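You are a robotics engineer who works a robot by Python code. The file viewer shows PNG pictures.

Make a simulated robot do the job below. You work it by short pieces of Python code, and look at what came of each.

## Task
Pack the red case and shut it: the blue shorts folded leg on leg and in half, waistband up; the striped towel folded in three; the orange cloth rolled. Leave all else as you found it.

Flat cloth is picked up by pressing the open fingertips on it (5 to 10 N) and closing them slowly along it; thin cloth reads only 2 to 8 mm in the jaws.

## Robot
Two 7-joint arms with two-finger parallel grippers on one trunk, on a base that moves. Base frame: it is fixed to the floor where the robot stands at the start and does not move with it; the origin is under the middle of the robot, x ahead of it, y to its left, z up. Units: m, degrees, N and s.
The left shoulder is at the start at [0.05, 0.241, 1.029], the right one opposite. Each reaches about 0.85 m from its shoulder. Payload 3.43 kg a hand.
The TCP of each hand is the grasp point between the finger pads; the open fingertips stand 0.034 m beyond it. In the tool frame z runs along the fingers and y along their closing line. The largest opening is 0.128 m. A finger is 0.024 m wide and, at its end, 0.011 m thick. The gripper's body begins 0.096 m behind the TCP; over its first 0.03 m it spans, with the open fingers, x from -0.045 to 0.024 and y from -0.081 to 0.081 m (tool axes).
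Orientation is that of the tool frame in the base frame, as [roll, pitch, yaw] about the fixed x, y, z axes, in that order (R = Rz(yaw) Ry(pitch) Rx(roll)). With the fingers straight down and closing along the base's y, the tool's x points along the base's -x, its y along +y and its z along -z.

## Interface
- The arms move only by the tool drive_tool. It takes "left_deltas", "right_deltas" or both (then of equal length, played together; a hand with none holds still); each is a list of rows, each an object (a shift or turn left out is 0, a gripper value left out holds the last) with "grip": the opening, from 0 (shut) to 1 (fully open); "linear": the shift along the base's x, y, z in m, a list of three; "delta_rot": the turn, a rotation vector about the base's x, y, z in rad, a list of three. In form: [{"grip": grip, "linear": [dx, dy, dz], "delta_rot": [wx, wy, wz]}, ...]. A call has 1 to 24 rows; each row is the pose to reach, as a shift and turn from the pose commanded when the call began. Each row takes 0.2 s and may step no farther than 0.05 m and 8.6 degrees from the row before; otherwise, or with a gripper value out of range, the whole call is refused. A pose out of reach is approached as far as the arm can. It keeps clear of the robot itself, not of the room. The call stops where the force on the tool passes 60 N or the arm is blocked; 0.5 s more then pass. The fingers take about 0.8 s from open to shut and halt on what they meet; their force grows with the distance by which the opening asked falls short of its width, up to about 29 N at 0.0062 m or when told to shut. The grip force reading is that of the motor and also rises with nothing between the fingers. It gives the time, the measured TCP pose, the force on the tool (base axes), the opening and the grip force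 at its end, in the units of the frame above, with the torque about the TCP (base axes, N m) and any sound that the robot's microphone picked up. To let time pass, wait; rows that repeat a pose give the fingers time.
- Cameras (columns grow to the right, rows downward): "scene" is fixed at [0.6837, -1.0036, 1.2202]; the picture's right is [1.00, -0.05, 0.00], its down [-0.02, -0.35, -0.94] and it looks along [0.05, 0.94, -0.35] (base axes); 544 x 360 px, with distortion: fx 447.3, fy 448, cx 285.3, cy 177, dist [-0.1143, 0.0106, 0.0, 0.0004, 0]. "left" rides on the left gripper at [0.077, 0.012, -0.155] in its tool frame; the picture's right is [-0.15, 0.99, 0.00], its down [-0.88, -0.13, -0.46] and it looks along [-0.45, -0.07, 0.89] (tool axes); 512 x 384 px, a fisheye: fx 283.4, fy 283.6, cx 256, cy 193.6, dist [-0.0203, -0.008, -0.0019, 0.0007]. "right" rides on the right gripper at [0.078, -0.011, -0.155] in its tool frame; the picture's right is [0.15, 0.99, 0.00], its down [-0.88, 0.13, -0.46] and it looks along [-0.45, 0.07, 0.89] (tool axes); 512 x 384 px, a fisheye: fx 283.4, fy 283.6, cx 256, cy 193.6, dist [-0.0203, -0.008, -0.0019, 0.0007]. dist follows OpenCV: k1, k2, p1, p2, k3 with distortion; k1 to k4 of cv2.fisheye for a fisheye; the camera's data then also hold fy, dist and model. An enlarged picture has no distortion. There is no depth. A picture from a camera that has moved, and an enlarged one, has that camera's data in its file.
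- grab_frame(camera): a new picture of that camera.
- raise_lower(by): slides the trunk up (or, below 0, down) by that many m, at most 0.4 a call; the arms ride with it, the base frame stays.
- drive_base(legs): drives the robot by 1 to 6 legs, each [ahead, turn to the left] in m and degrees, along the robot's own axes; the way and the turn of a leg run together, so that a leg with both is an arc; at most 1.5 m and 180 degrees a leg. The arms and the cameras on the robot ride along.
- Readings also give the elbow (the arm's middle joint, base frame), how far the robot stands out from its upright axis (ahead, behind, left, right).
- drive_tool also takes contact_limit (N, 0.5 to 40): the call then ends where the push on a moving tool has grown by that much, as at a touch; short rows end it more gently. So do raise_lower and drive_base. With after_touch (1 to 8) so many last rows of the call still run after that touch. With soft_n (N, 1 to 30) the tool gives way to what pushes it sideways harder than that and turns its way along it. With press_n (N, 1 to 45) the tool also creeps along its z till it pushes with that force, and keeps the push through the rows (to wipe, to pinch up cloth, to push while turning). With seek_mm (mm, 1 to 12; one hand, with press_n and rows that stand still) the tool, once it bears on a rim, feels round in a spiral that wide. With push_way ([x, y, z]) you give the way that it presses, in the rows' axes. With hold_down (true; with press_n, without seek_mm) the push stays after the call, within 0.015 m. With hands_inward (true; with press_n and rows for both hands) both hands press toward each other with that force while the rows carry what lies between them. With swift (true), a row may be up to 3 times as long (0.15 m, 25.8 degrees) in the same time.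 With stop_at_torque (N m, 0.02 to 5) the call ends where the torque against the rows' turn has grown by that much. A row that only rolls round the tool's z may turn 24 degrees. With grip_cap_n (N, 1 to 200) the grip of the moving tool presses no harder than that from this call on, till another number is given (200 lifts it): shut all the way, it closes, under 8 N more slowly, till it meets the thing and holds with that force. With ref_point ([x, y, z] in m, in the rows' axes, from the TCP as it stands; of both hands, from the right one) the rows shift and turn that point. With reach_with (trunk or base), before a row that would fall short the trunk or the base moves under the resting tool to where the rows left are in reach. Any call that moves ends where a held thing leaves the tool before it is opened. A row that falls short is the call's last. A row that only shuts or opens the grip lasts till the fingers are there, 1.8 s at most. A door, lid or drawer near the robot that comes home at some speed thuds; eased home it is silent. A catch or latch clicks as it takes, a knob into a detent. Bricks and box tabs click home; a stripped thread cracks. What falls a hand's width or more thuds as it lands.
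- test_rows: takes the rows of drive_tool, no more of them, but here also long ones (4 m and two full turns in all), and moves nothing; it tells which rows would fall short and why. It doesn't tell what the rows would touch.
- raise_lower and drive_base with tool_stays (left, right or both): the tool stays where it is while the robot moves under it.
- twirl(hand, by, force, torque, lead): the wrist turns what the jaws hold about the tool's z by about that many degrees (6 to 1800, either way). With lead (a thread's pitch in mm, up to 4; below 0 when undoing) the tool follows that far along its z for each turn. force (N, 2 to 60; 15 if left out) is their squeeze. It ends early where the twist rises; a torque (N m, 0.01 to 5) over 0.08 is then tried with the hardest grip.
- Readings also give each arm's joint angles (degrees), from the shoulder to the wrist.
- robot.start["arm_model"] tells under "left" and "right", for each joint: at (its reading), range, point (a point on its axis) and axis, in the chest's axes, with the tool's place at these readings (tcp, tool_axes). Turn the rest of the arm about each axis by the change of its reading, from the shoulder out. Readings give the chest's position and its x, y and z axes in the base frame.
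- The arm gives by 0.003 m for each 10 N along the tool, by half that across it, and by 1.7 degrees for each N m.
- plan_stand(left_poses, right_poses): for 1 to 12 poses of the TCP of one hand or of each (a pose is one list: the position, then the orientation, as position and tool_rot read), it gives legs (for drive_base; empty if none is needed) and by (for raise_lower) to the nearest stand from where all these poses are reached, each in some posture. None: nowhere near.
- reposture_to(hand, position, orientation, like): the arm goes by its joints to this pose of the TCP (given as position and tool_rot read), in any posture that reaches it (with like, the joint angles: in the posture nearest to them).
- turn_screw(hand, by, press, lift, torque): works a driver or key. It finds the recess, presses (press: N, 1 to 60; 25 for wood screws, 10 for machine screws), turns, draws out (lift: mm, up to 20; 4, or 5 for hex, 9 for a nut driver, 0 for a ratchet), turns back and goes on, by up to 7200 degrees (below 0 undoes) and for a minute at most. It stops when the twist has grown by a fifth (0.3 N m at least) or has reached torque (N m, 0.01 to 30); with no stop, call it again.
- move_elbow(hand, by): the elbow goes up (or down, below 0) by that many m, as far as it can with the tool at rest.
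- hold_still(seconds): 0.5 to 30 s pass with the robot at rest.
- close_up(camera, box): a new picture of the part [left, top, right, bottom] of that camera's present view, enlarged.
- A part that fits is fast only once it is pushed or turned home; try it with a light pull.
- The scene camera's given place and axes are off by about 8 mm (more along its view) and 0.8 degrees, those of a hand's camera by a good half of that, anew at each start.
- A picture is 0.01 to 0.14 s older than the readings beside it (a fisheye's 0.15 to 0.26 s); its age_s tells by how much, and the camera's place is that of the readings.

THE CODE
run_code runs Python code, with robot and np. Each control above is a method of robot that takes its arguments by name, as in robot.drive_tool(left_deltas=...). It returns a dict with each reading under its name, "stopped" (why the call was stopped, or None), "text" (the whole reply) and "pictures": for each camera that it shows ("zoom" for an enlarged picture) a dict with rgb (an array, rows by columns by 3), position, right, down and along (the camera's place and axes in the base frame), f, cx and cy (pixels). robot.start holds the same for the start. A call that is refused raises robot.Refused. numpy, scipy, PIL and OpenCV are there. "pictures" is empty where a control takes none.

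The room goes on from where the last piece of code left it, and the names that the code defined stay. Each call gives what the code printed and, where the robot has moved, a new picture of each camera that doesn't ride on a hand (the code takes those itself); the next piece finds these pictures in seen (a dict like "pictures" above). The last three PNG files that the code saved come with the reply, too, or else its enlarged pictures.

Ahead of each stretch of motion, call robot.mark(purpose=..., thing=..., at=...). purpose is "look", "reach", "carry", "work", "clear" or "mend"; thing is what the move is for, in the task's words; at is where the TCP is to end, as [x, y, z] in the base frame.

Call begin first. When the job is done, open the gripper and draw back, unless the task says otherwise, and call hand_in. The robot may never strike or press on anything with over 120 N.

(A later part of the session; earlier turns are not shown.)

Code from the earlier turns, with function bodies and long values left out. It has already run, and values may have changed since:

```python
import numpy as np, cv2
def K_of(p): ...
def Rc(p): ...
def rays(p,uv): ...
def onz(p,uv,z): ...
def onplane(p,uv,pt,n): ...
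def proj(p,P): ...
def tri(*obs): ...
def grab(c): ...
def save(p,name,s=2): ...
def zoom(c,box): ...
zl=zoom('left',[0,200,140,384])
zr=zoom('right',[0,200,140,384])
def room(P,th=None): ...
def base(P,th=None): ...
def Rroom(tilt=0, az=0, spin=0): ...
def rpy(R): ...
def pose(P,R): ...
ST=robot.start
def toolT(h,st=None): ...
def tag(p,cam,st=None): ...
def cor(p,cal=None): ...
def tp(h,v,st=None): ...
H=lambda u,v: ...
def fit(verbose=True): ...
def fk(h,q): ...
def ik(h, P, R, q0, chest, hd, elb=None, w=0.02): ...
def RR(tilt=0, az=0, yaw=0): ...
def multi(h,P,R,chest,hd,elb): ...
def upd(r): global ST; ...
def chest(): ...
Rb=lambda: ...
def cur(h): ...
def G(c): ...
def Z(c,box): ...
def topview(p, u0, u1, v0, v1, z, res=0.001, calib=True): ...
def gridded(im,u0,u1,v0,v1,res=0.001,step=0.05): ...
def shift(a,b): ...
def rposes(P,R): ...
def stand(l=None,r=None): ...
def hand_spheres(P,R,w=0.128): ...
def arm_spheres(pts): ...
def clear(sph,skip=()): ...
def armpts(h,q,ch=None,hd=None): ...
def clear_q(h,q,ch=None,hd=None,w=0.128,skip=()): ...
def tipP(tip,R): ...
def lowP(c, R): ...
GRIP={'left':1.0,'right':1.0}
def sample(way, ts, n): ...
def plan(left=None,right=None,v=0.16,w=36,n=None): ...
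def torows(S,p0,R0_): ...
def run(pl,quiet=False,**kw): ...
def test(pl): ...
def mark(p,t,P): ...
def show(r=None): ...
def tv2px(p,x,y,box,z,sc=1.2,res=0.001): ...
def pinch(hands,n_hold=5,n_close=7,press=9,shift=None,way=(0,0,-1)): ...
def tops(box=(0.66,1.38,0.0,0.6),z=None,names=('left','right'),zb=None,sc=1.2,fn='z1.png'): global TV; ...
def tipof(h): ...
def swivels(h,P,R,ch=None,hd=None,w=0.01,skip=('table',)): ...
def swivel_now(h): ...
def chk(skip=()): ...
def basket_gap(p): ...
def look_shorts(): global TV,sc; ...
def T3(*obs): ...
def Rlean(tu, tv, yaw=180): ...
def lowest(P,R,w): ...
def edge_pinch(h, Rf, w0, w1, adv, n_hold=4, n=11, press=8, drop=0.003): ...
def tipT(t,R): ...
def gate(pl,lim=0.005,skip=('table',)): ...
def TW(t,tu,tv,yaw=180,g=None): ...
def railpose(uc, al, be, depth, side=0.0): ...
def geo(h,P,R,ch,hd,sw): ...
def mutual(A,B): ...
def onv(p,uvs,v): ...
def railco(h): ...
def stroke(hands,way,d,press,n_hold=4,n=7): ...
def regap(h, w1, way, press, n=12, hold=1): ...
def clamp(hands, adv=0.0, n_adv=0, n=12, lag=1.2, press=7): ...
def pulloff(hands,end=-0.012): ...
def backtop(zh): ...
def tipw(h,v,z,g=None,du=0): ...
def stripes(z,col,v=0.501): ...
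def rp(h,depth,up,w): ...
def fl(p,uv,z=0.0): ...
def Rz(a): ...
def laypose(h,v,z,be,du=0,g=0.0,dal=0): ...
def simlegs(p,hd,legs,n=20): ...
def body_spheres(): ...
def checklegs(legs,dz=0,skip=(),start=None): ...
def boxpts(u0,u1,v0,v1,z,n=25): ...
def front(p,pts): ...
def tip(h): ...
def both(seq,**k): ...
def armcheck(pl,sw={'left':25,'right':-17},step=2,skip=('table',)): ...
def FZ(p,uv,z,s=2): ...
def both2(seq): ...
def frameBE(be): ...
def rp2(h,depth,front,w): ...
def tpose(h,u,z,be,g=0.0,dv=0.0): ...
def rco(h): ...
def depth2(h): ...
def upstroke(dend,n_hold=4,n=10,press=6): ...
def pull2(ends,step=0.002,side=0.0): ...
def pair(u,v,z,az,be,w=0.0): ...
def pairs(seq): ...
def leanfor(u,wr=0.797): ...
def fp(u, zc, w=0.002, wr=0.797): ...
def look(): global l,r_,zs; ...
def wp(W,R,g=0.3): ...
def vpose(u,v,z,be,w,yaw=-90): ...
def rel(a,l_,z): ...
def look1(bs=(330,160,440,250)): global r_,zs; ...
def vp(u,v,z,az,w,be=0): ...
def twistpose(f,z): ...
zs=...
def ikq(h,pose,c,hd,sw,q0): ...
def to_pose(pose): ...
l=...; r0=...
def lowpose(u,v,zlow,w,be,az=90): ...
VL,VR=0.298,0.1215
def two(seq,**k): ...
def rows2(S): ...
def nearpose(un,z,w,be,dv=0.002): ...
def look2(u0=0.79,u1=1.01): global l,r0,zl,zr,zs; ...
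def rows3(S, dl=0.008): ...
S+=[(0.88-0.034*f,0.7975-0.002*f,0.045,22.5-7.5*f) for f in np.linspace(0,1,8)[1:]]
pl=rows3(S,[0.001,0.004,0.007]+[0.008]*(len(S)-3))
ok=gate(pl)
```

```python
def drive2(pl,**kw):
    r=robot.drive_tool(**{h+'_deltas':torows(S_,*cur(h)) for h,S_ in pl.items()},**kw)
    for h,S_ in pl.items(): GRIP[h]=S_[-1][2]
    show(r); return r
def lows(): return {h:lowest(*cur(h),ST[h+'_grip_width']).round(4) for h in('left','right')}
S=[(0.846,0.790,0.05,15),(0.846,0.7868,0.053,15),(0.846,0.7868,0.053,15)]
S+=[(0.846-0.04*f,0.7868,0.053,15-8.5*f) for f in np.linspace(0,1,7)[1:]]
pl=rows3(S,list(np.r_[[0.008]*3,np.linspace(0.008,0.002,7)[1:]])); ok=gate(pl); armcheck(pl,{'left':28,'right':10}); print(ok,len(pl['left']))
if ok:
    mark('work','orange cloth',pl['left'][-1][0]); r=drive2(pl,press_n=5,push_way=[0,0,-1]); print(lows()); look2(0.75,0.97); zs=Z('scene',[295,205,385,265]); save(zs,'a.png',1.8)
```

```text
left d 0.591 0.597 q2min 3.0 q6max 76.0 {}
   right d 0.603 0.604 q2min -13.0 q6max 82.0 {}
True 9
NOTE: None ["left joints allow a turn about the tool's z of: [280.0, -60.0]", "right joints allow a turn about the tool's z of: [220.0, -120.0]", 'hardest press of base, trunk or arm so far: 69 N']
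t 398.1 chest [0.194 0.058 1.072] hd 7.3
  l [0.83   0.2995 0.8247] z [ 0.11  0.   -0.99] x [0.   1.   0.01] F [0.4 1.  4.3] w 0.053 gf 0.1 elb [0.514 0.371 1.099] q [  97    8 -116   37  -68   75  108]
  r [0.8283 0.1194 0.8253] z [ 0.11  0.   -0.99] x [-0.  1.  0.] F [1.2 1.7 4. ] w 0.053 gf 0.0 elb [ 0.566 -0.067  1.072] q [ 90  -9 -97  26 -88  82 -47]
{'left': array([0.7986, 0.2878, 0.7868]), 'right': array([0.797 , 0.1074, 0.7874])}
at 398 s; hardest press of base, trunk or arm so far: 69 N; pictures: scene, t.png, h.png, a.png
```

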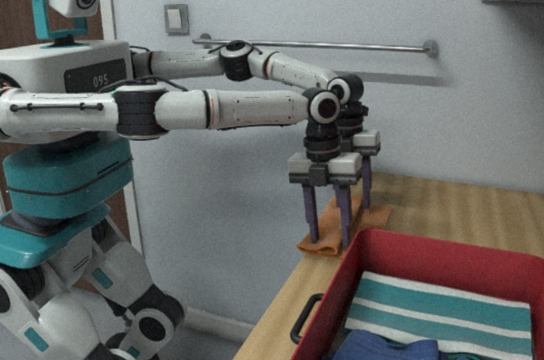

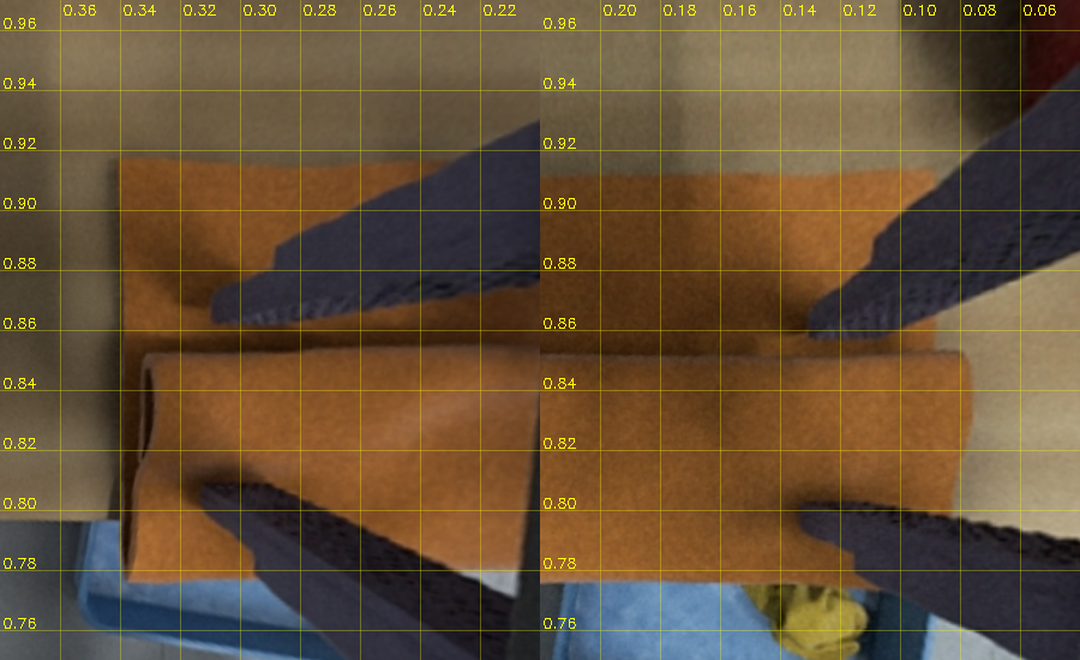

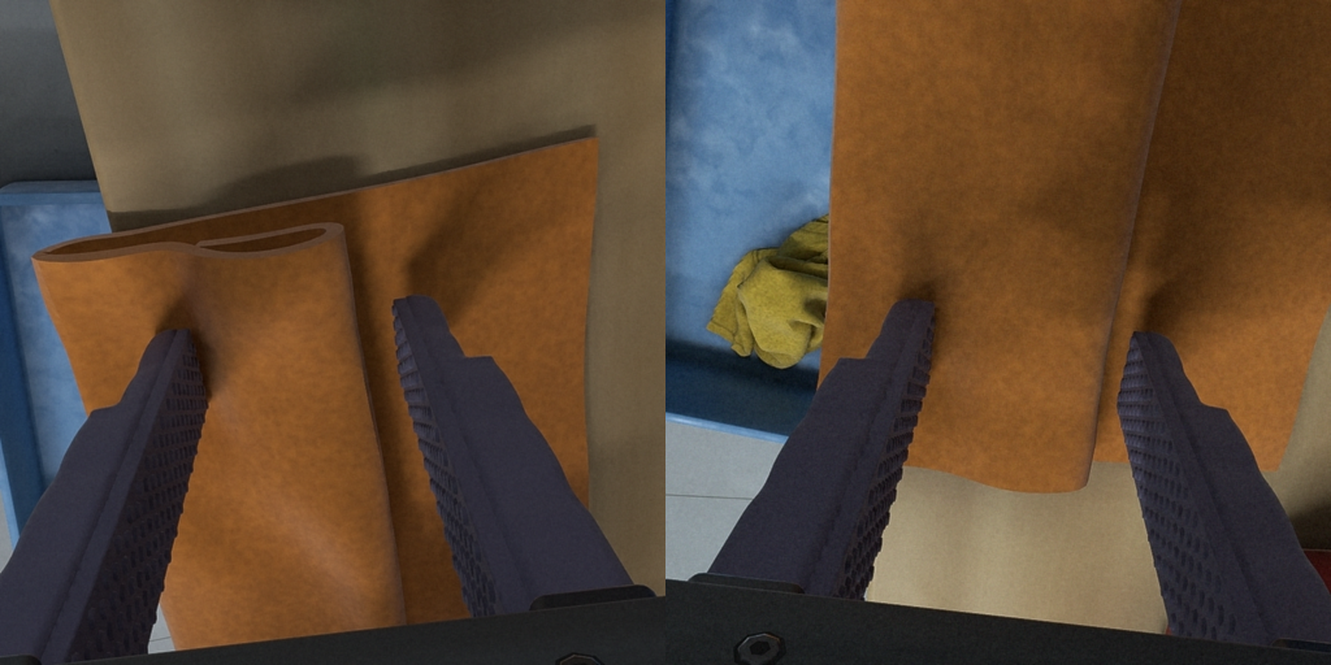

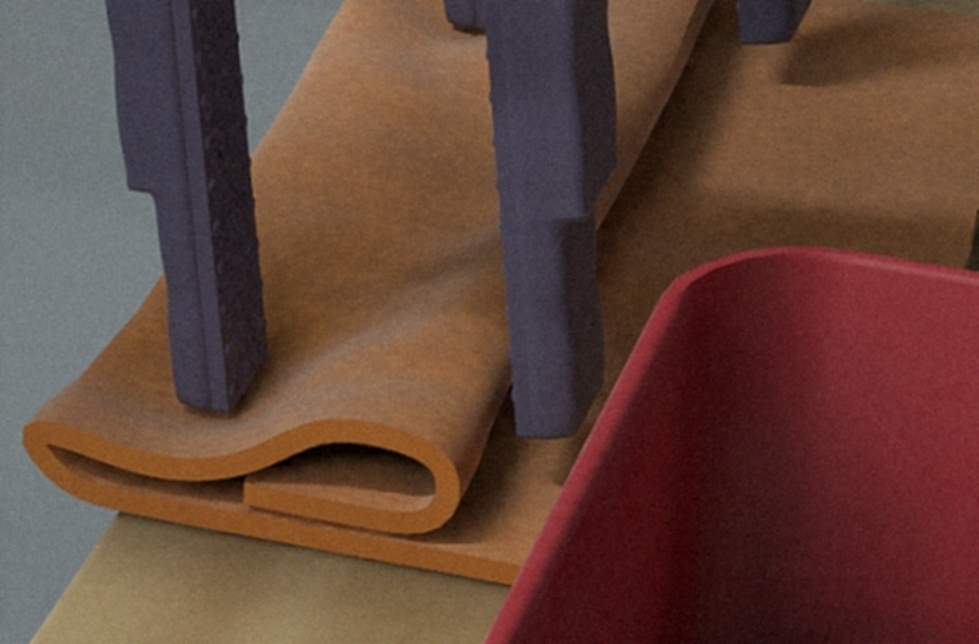

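```python
S=[(0.8045,0.787,0.051,5.2),(0.803,0.787,0.049,4.2),(0.803,0.787,0.047,3.9)]
S+=[(0.803,0.787,0.047-0.023*f,3.9-1.9*f) for f in np.linspace(0,1,7)[1:]]
pl=rows3(S,0.002); ok=gate(pl); armcheck(pl,{'left':28,'right':10}); print(ok,len(pl['left']))
def look3(box=(295,205,385,265),u0=0.75):
    global zs
    look2(u0,u0+0.22); zs=Z('scene',list(box)); save(zs,'a.png',1.8)
if ok:
    mark('work','orange cloth',pl['left'][-1][0]); r=drive2(pl); print(lows()); look3()
```

```text
left d 0.595 0.598 q2min 3.0 q6max 80.0 {}
   right d 0.608 0.61 q2min -18.0 q6max 86.0 {}
True 9
NOTE: None ["left joints allow a turn about the tool's z of: [280.0, -70.0]", "right joints allow a turn about the tool's z of: [220.0, -120.0]", 'hardest press of base, trunk or arm so far: 69 N']
t 400.1 chest [0.194 0.058 1.072] hd 7.3
  l [0.8171 0.3    0.8215] z [ 0.03 -0.   -1.  ] x [0. 1. 0.] F [1.2 1.8 4.9] w 0.0234 gf 0.1 elb [0.517 0.362 1.093] q [  95    7 -115   32  -66   80  105]
  r [0.8148 0.1195 0.822 ] z [ 0.03  0.   -1.  ] x [-0.  1.  0.] F [0.5 1.6 3.9] w 0.0222 gf 0.3 elb [ 0.56  -0.054  1.068] q [ 90 -12 -96  20 -86  86 -51]
{'left': array([0.7976, 0.2881, 0.7868]), 'right': array([0.7959, 0.1076, 0.7873])}
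at 400 s; hardest press of base, trunk or arm so far: 69 N; pictures: scene, t.png, h.png, a.png
```

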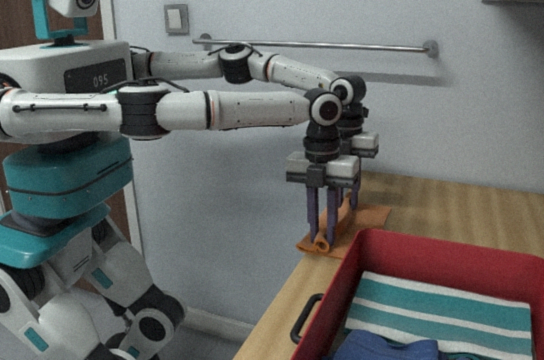

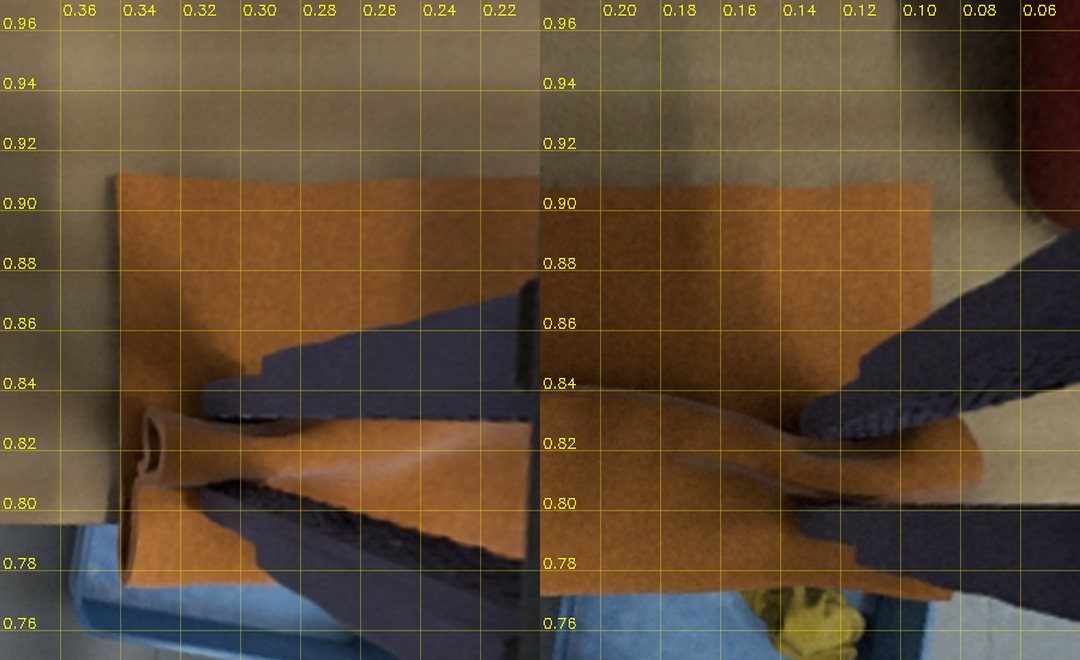

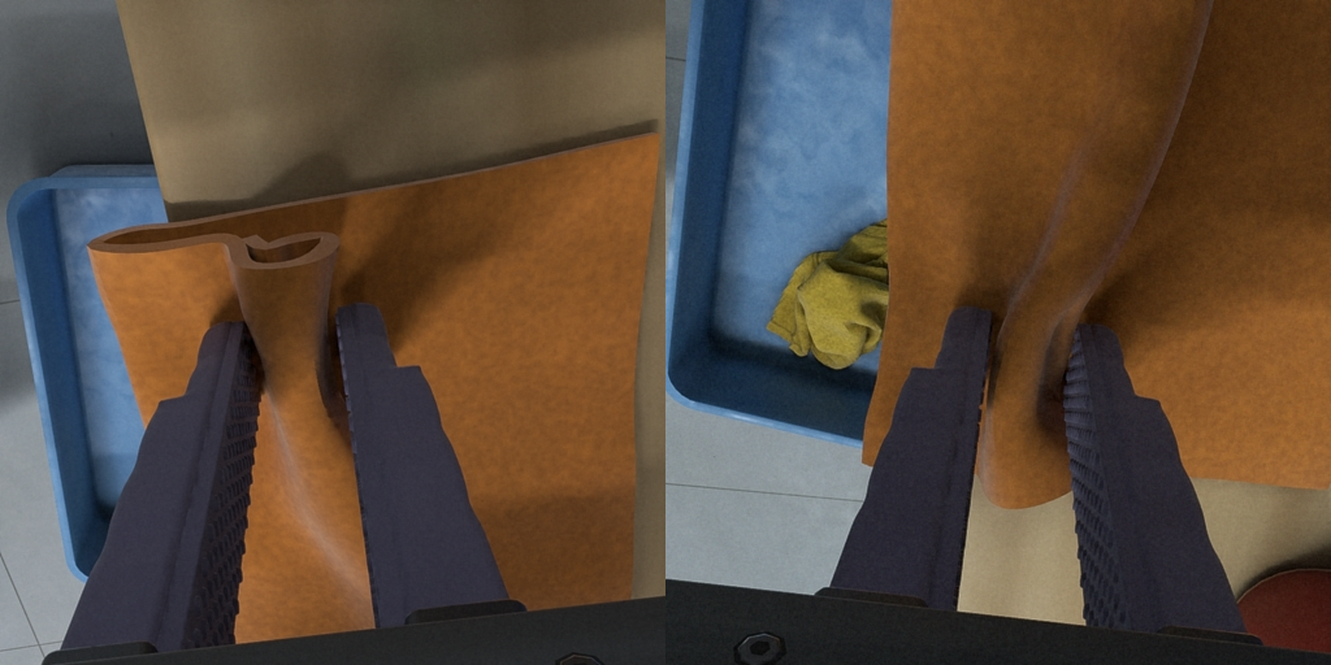

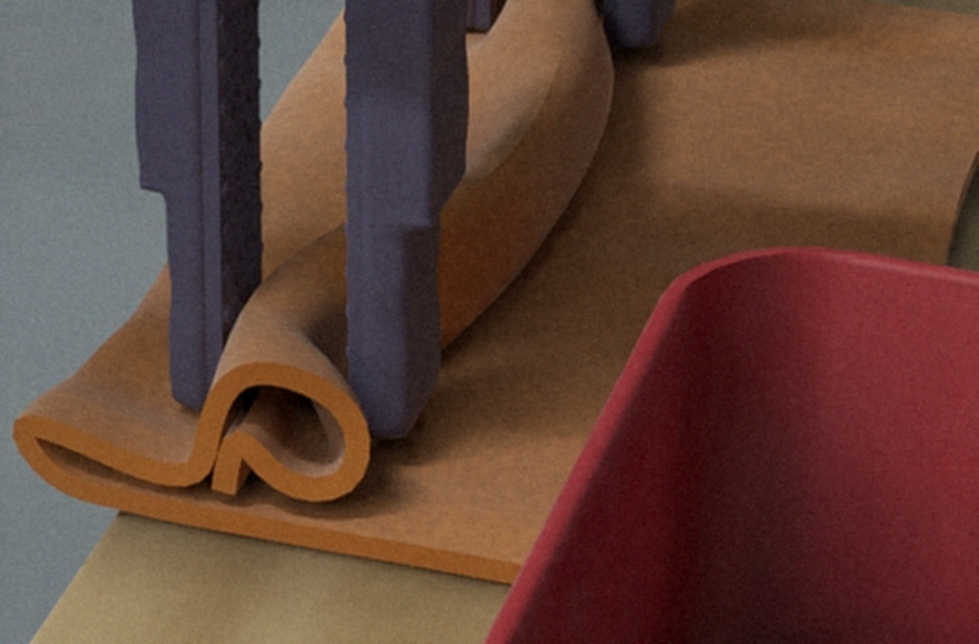

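```python
S=[(0.803,0.787,0.021,2.2),(0.805,0.787,0.018,2.8)]+[(0.805+0.078*(0.5*f+0.5*(3*f*f-2*f**3)),0.787,0.018,3+16.5*(0.5*f+0.5*(3*f*f-2*f**3))) for f in np.linspace(0,1,9)[1:]]
pl=rows3(S,0.002); ok=gate(pl); armcheck(pl,{'left':28,'right':10}); print(ok,len(pl['left']))
if ok:
    mark('work','orange cloth',pl['left'][-1][0]); r=drive2(pl,press_n=4,push_way=[0,0,-1]); print(lows())
    l=G('left'); r0=G('right')
    S=[(0.882,0.794,0.018,19.2),(0.878,0.802,0.018,18.5),(0.87,0.808,0.018,17),(0.86,0.812,0.018,15),(0.85,0.814,0.018,13),(0.842,0.815,0.018,11.5),(0.837,0.815,0.018,10.5)]
    pl=rows3(S,0.002); ok=gate(pl)
    if ok and not r['stopped']:
        mark('work','orange cloth',pl['left'][-1][0]); r=drive2(pl); print(lows()); look3((305,195,395,260),0.78)
```

```text
left d 0.589 0.593 q2min 5.0 q6max 80.0 {}
   right d 0.603 0.606 q2min -14.0 q6max 86.0 {}
True 10
NOTE: None ["left joints allow a turn about the tool's z of: [280.0, -60.0]", "right joints allow a turn about the tool's z of: [210.0, -120.0]", 'hardest press of base, trunk or arm so far: 69 N']
t 403.5 chest [0.193 0.058 1.072] hd 7.3
  l [0.8811 0.2995 0.8247] z [ 0.34  0.   -0.94] x [-0.  1.  0.] F [-2.3  3.   4.6] w 0.0168 gf 0.5 elb [0.514 0.373 1.094] q [  96    9 -116   38  -73   61  111]
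  r [0.8786 0.1194 0.8242] z [ 0.34 -0.   -0.94] x [ 0.  1. -0.] F [-0.2  1.2  5.3] w 0.0172 gf 1.3 elb [ 0.567 -0.068  1.068] q [  90   -9 -101   27  -94   71  -44]
{'left': array([0.8763, 0.2874, 0.7868]), 'right': array([0.8736, 0.1313, 0.7862])}
NOTE: None ["left joints allow a turn about the tool's z of: [280.0, -60.0]", "right joints allow a turn about the tool's z of: [210.0, -120.0]", 'hardest press of base, trunk or arm so far: 69 N']
t 406.0 chest [0.194 0.059 1.072] hd 7.3
  l [0.8417 0.3008 0.8503] z [ 0.18  0.   -0.98] x [-0.  1.  0.] F [-1.1  3.   1. ] w 0.0215 gf 0.0 elb [0.511 0.38  1.113] q [  99   10 -115   40  -70   73  110]
  r [0.8402 0.12   0.851 ] z [ 0.18  0.   -0.98] x [-0.  1.  0.] F [0.7 2.1 2.3] w 0.0172 gf 1.6 elb [ 0.569 -0.076  1.086] q [ 93  -8 -97  30 -89  81 -45]
{'left': array([0.8283, 0.2888, 0.8133]), 'right': array([0.8291, 0.108 , 0.8144])}
at 406 s; hardest press of base, trunk or arm so far: 69 N; pictures: scene, t.png, h.png, a.png
```

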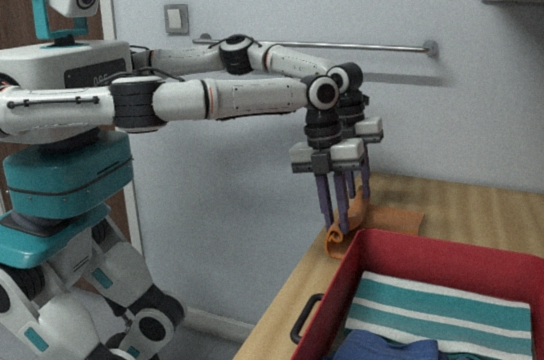

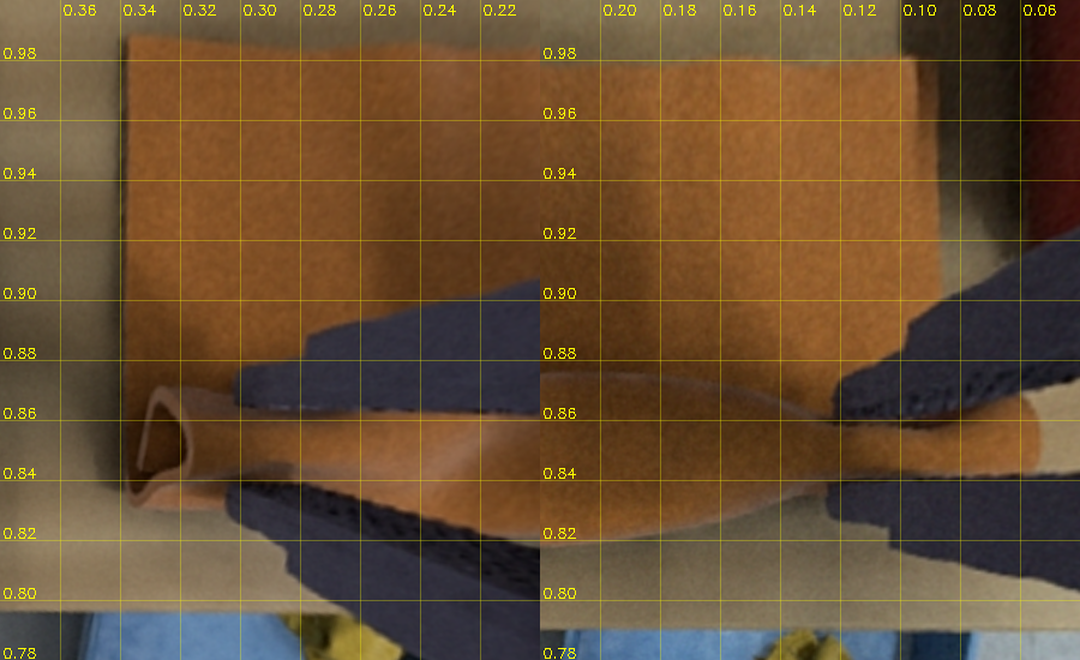

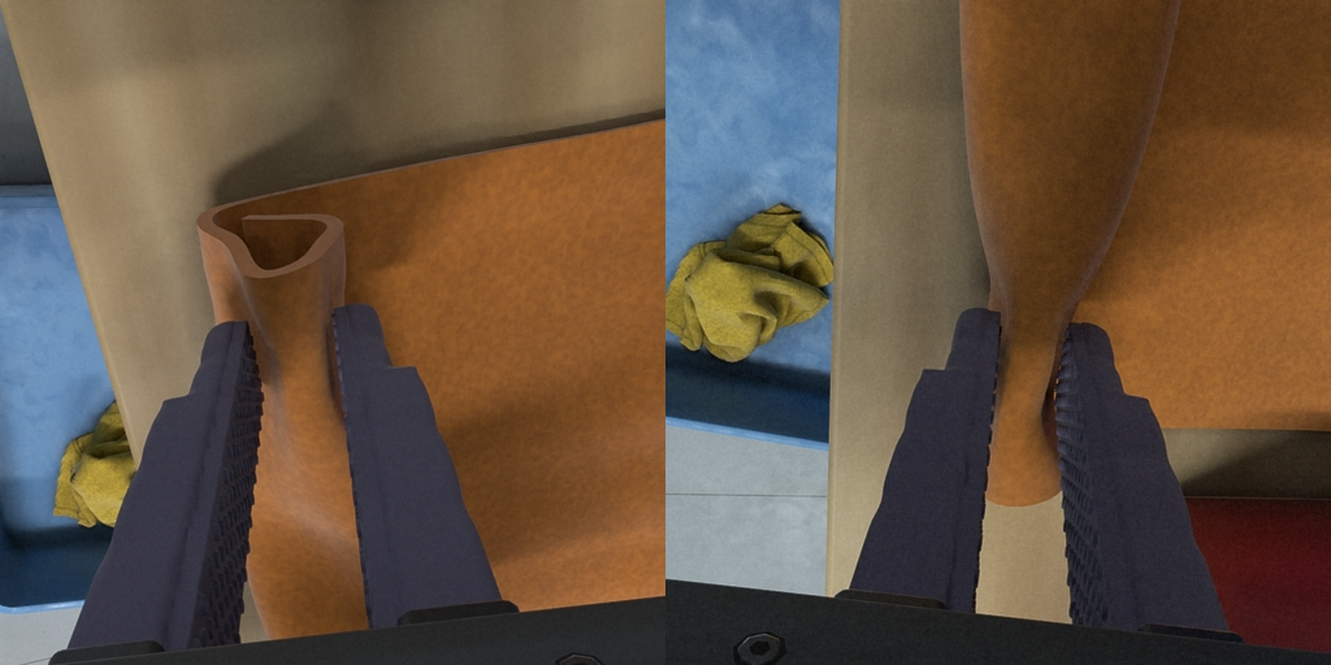

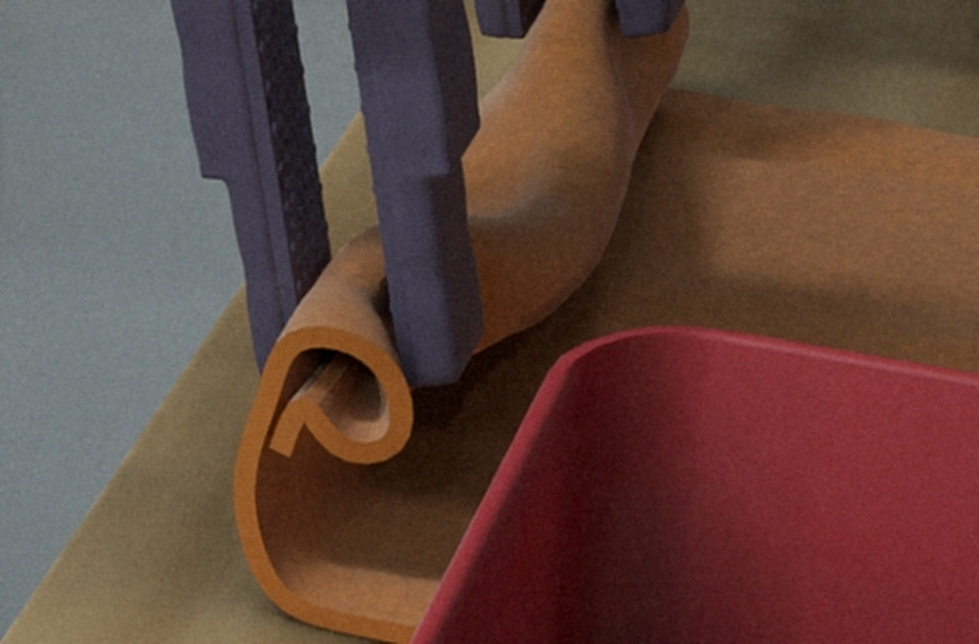

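```python
def drive3(pl,nogrip=(),**kw):
    D={}
    for h,S_ in pl.items():
        rows=torows(S_,*cur(h))
        if h in nogrip:
            for x in rows: x.pop('grip')
        else: GRIP[h]=S_[-1][2]
        D[h+'_deltas']=rows
    r=robot.drive_tool(**D,**kw); show(r); print(lows()); return r
def rows4(S,wl,wr,dl=0.002):
    # S: (centre u, tip-centre z, lean, dv)
    return {'left':[vp(u+dl,VL+dv,z,90,wl,be) for u,z,be,dv in S],'right':[vp(u,VR-dv,z,90,wr,be) for u,z,be,dv in S]}
print(tip('left'),tip('right'))
S=[(0.846,0.818,10.5,0.002)]*2+[(0.843,0.820,10,0.003),(0.837,0.821,9,0.004),(0.83,0.819,7.5,0.004),(0.824,0.815,6,0.004),(0.82,0.81,5,0.004),(0.817,0.805,4.3,0.0035)]
pl=rows4(S,0.010,0.0172); ok=gate(pl); armcheck(pl,{'left':28,'right':10})
if ok:
    mark('work','orange cloth',pl['left'][-1][0]); r=drive3(pl,nogrip=('right',)); look3((300,198,390,262),0.78)
```

```text
[0.8477 0.3008 0.8168] [0.8464 0.12   0.8176]
   left d 0.584 0.586 q2min 7.0 q6max 78.0 {}
   right d 0.597 0.6 q2min -11.0 q6max 85.0 {}
NOTE: None ["left joints allow a turn about the tool's z of: [280.0, -60.0]", "right joints allow a turn about the tool's z of: [210.0, -120.0]", 'hardest press of base, trunk or arm so far: 69 N']
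t 408.2 chest [0.194 0.059 1.072] hd 7.3
  l [0.8164 0.3015 0.8381] z [ 0.08 -0.   -1.  ] x [ 0.  1. -0.] F [-0.9  1.3  1.4] w 0.0105 gf 3.5 elb [0.511 0.384 1.109] q [  98   11 -115   41  -68   77  109]
  r [0.8145 0.1174 0.8386] z [ 0.07 -0.   -1.  ] x [ 0.  1. -0.] F [-0.   2.   1.6] w 0.0183 gf 0.6 elb [ 0.57  -0.078  1.08 ] q [ 92  -7 -96  30 -86  86 -45]
{'left': array([0.805 , 0.3135, 0.803 ]), 'right': array([0.799 , 0.1294, 0.8033])}
at 408 s; hardest press of base, trunk or arm so far: 69 N; pictures: scene, t.png, h.png, a.png
```

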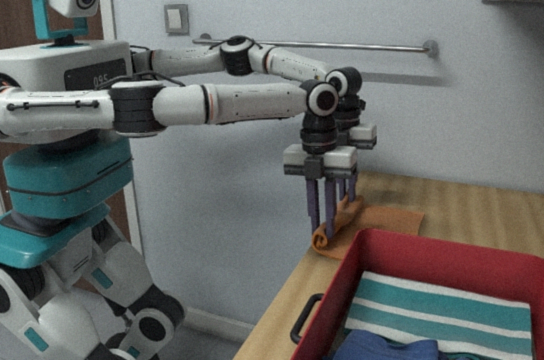

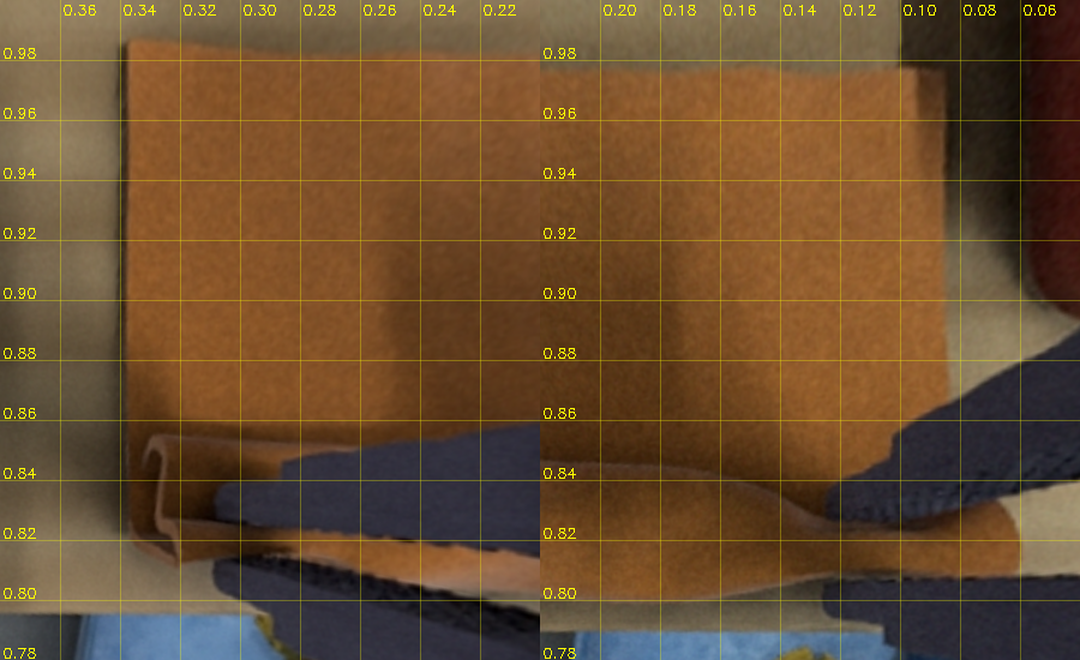

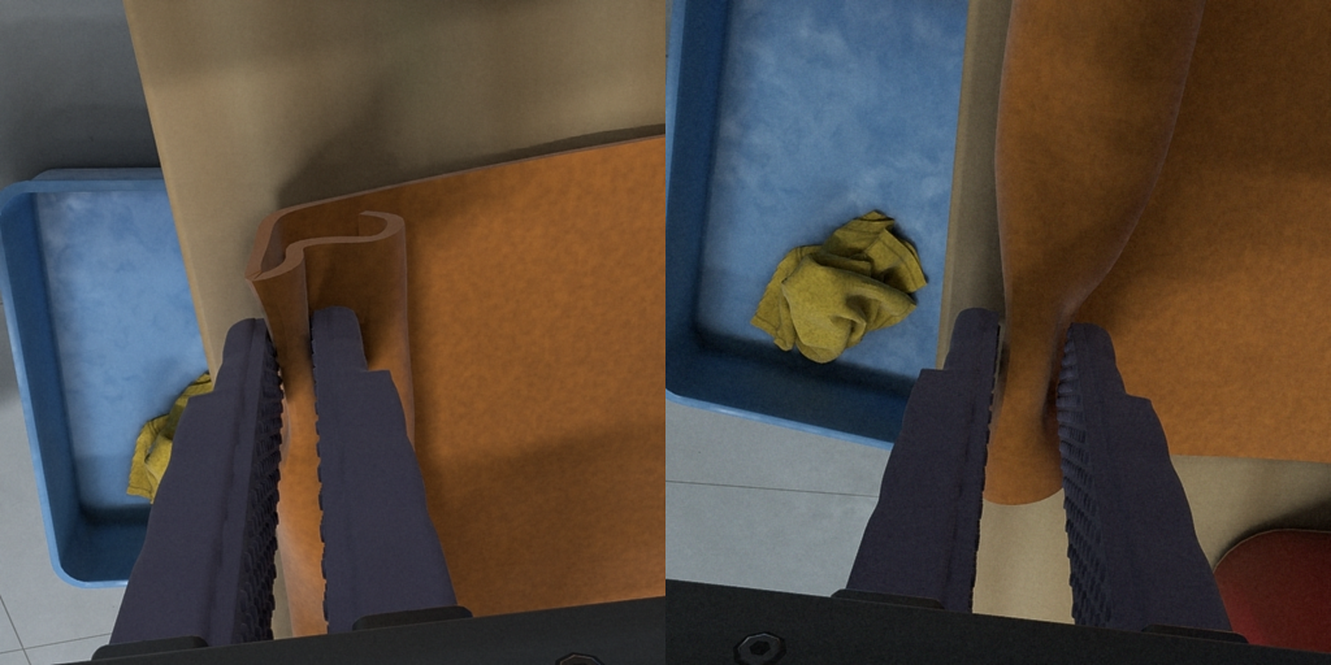

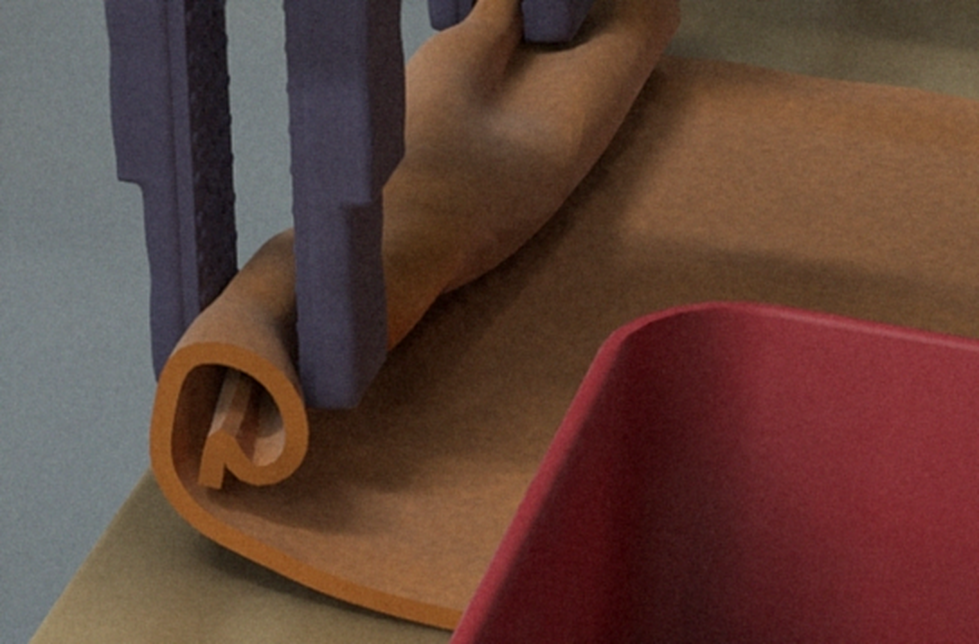

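```python
def rows5(L,R_,wl=0.0105,wr=0.018,dv=0.0035):
    bl=lambda u: max(4.0,np.degrees(np.arcsin(np.clip((u-0.799)/0.27,-1,1))))
    return {'left':[vp(u,VL+dv,z,90,wl,bl(u)) for u,z in L],'right':[vp(u,VR-dv,z,90,wr,bl(u)) for u,z in R_]}
L=[(0.825,0.804),(0.834,0.804),(0.844,0.8035),(0.853,0.803),(0.858,0.804),(0.859,0.81),(0.856,0.817),(0.852,0.821),(0.847,0.821)]
R_=[(0.822,0.805),(0.83,0.806),(0.839,0.807),(0.846,0.808),(0.85,0.809),(0.85,0.812),(0.847,0.816),(0.842,0.818),(0.836,0.817)]
pl=rows5(L,R_); ok=gate(pl); armcheck(pl,{'left':28,'right':10})
if ok:
    mark('mend','orange cloth',pl['left'][-1][0]); r=drive3(pl,nogrip=('left','right')); look3((300,195,390,260),0.78)
```

```text
left d 0.586 0.586 q2min 7.0 q6max 77.0 {}
   right d 0.601 0.601 q2min -11.0 q6max 85.0 {}
NOTE: None ["left joints allow a turn about the tool's z of: [280.0, -60.0]", "right joints allow a turn about the tool's z of: [220.0, -120.0]", 'hardest press of base, trunk or arm so far: 69 N']
t 410.5 chest [0.194 0.058 1.072] hd 7.3
  l [0.8415 0.3017 0.8558] z [ 0.18 -0.   -0.98] x [0. 1. 0.] F [-1.5  0.9  1.2] w 0.0105 gf 3.6 elb [0.51  0.38  1.115] q [ 100   10 -114   40  -70   74  109]
  r [0.8315 0.1186 0.8506] z [ 0.14  0.   -0.99] x [-0.  1.  0.] F [0.5 1.8 2. ] w 0.0183 gf 0.1 elb [ 0.568 -0.074  1.086] q [ 93  -8 -97  28 -88  84 -46]
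{'left': array([0.8335, 0.2898, 0.8198]), 'right': array([0.8182, 0.1066, 0.8144])}
at 411 s; hardest press of base, trunk or arm so far: 69 N; pictures: scene, t.png, h.png, a.png
```

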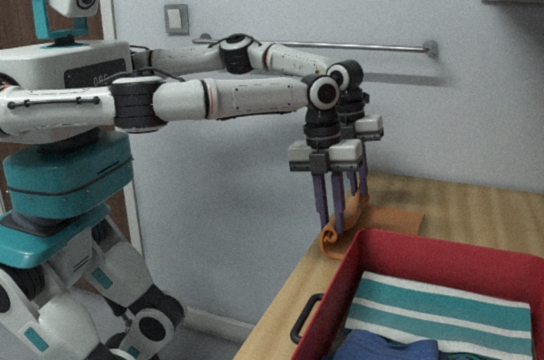

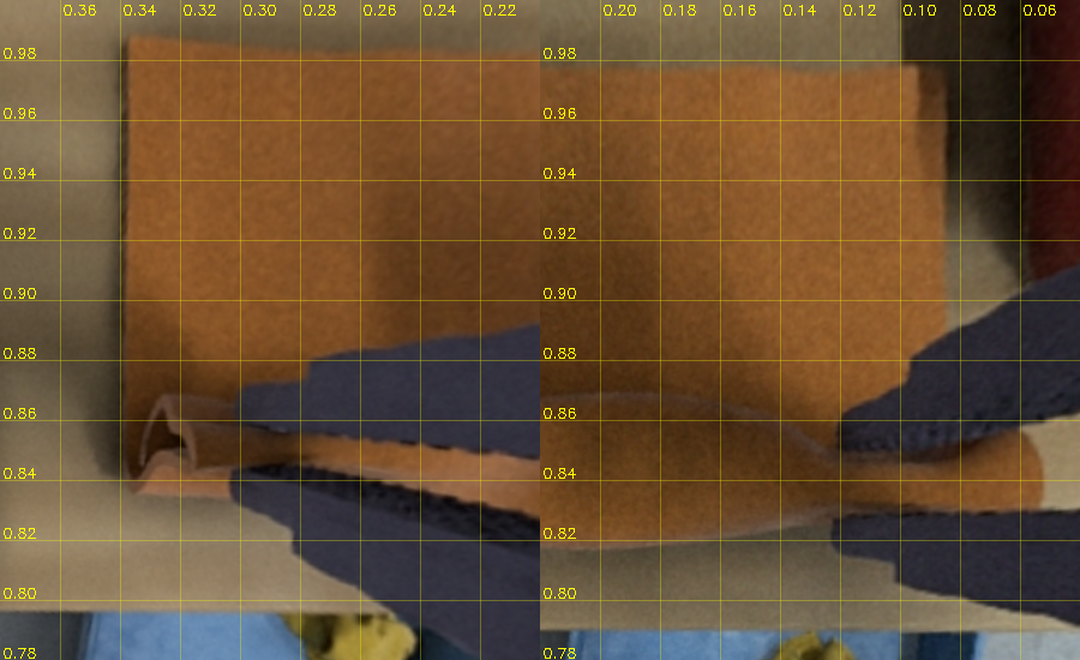

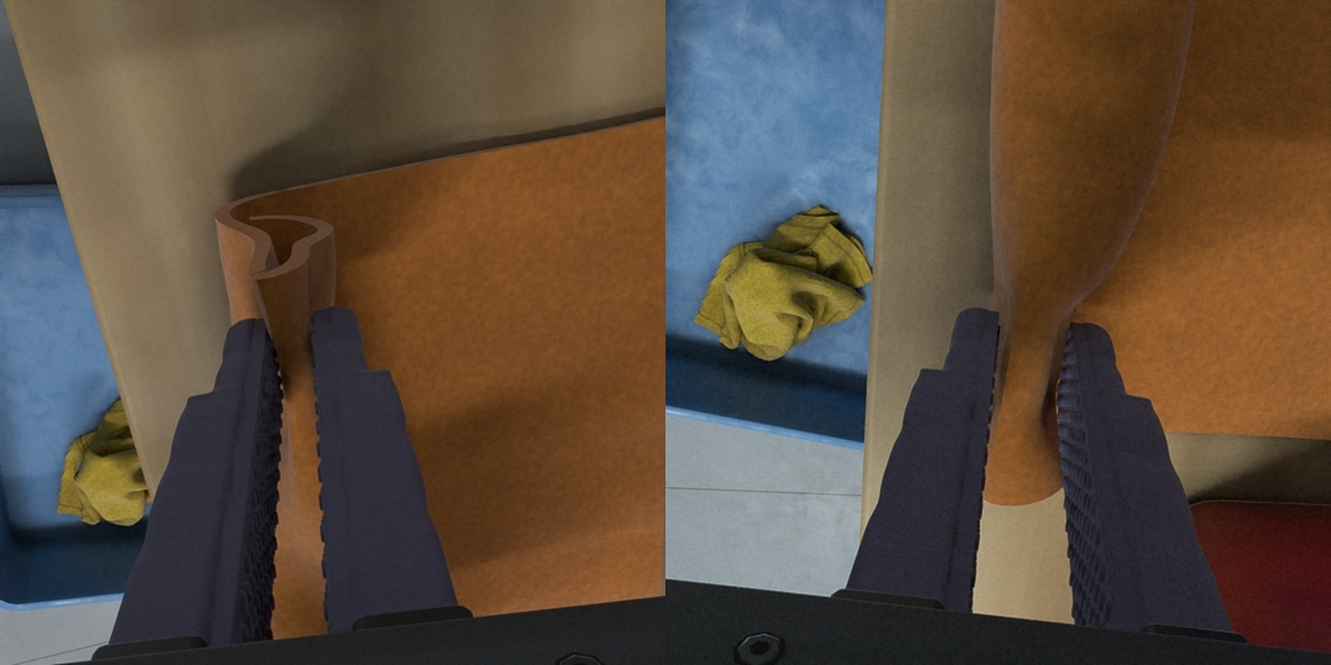

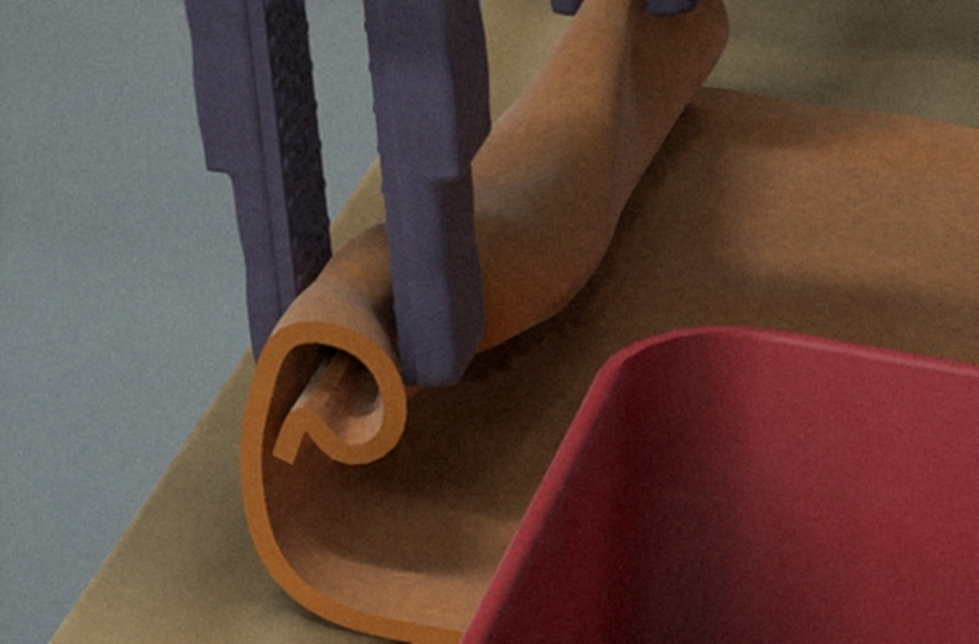

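```python
L=[(0.846,0.818),(0.845,0.814),(0.845,0.81),(0.845,0.807),(0.845,0.805)]
R_=[(0.832,0.814),(0.827,0.809),(0.823,0.803),(0.82,0.797),(0.819,0.793)]
pl=rows5(L,R_); ok=gate(pl)
if ok:
    mark('work','orange cloth',pl['left'][-1][0]); r=drive3(pl,nogrip=('left','right')); look3((300,198,390,262),0.78); save(zs,'a0.png',1.2)
    F=np.linspace(0,1,5)[1:]
    pl={'left':[vp(0.845+0.002*f,VL+0.0035,0.805+0.004*f,90,0.0105+0.05*f,10.3) for f in F],'right':[vp(0.819+0.008*f,VR-0.0035,0.793+0.002*f,90,0.018+0.04*f,4.3+1.7*f) for f in F]}
    if gate(pl):
        mark('clear','orange cloth',pl['left'][-1][0]); r=drive3(pl); look3((300,198,390,262),0.78)
```

```text
NOTE: None ["left joints allow a turn about the tool's z of: [280.0, -60.0]", "right joints allow a turn about the tool's z of: [220.0, -120.0]", 'hardest press of base, trunk or arm so far: 69 N']
t 412.8 chest [0.194 0.059 1.072] hd 7.3
  l [0.8391 0.3014 0.8385] z [ 0.17 -0.   -0.99] x [-0.01  1.   -0.  ] F [-1.8  1.1  2.9] w 0.0105 gf 3.7 elb [0.512 0.381 1.106] q [  98   10 -114   40  -70   73  110]
  r [0.8164 0.1181 0.8268] z [ 0.08 -0.   -1.  ] x [ 0.  1. -0.] F [-0.4  1.4  2.5] w 0.0183 gf 0.5 elb [ 0.569 -0.076  1.074] q [ 91  -7 -97  30 -87  84 -46]
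{'left': array([0.8307, 0.3132, 0.8026]), 'right': array([0.801 , 0.13  , 0.7914])}
NOTE: None ["left joints allow a turn about the tool's z of: [280.0, -60.0]", "right joints allow a turn about the tool's z of: [220.0, -120.0]", 'hardest press of base, trunk or arm so far: 69 N']
t 414.1 chest [0.194 0.058 1.072] hd 7.3
  l [0.8408 0.3013 0.8413] z [ 0.18  0.   -0.98] x [0. 1. 0.] F [-0.9  2.3  2. ] w 0.0605 gf 0.1 elb [0.511 0.383 1.109] q [  98   11 -114   41  -71   72  110]
  r [0.8242 0.1172 0.8292] z [ 0.1 -0.  -1. ] x [0. 1. 0.] F [0.6 2.  2.1] w 0.0577 gf 0.0 elb [ 0.567 -0.072  1.074] q [ 91  -8 -97  28 -87  84 -47]
{'left': array([0.8084, 0.2895, 0.8007]), 'right': array([0.7898, 0.1053, 0.7917])}
at 414 s; hardest press of base, trunk or arm so far: 69 N; pictures: scene, t.png, h.png, a.png
```

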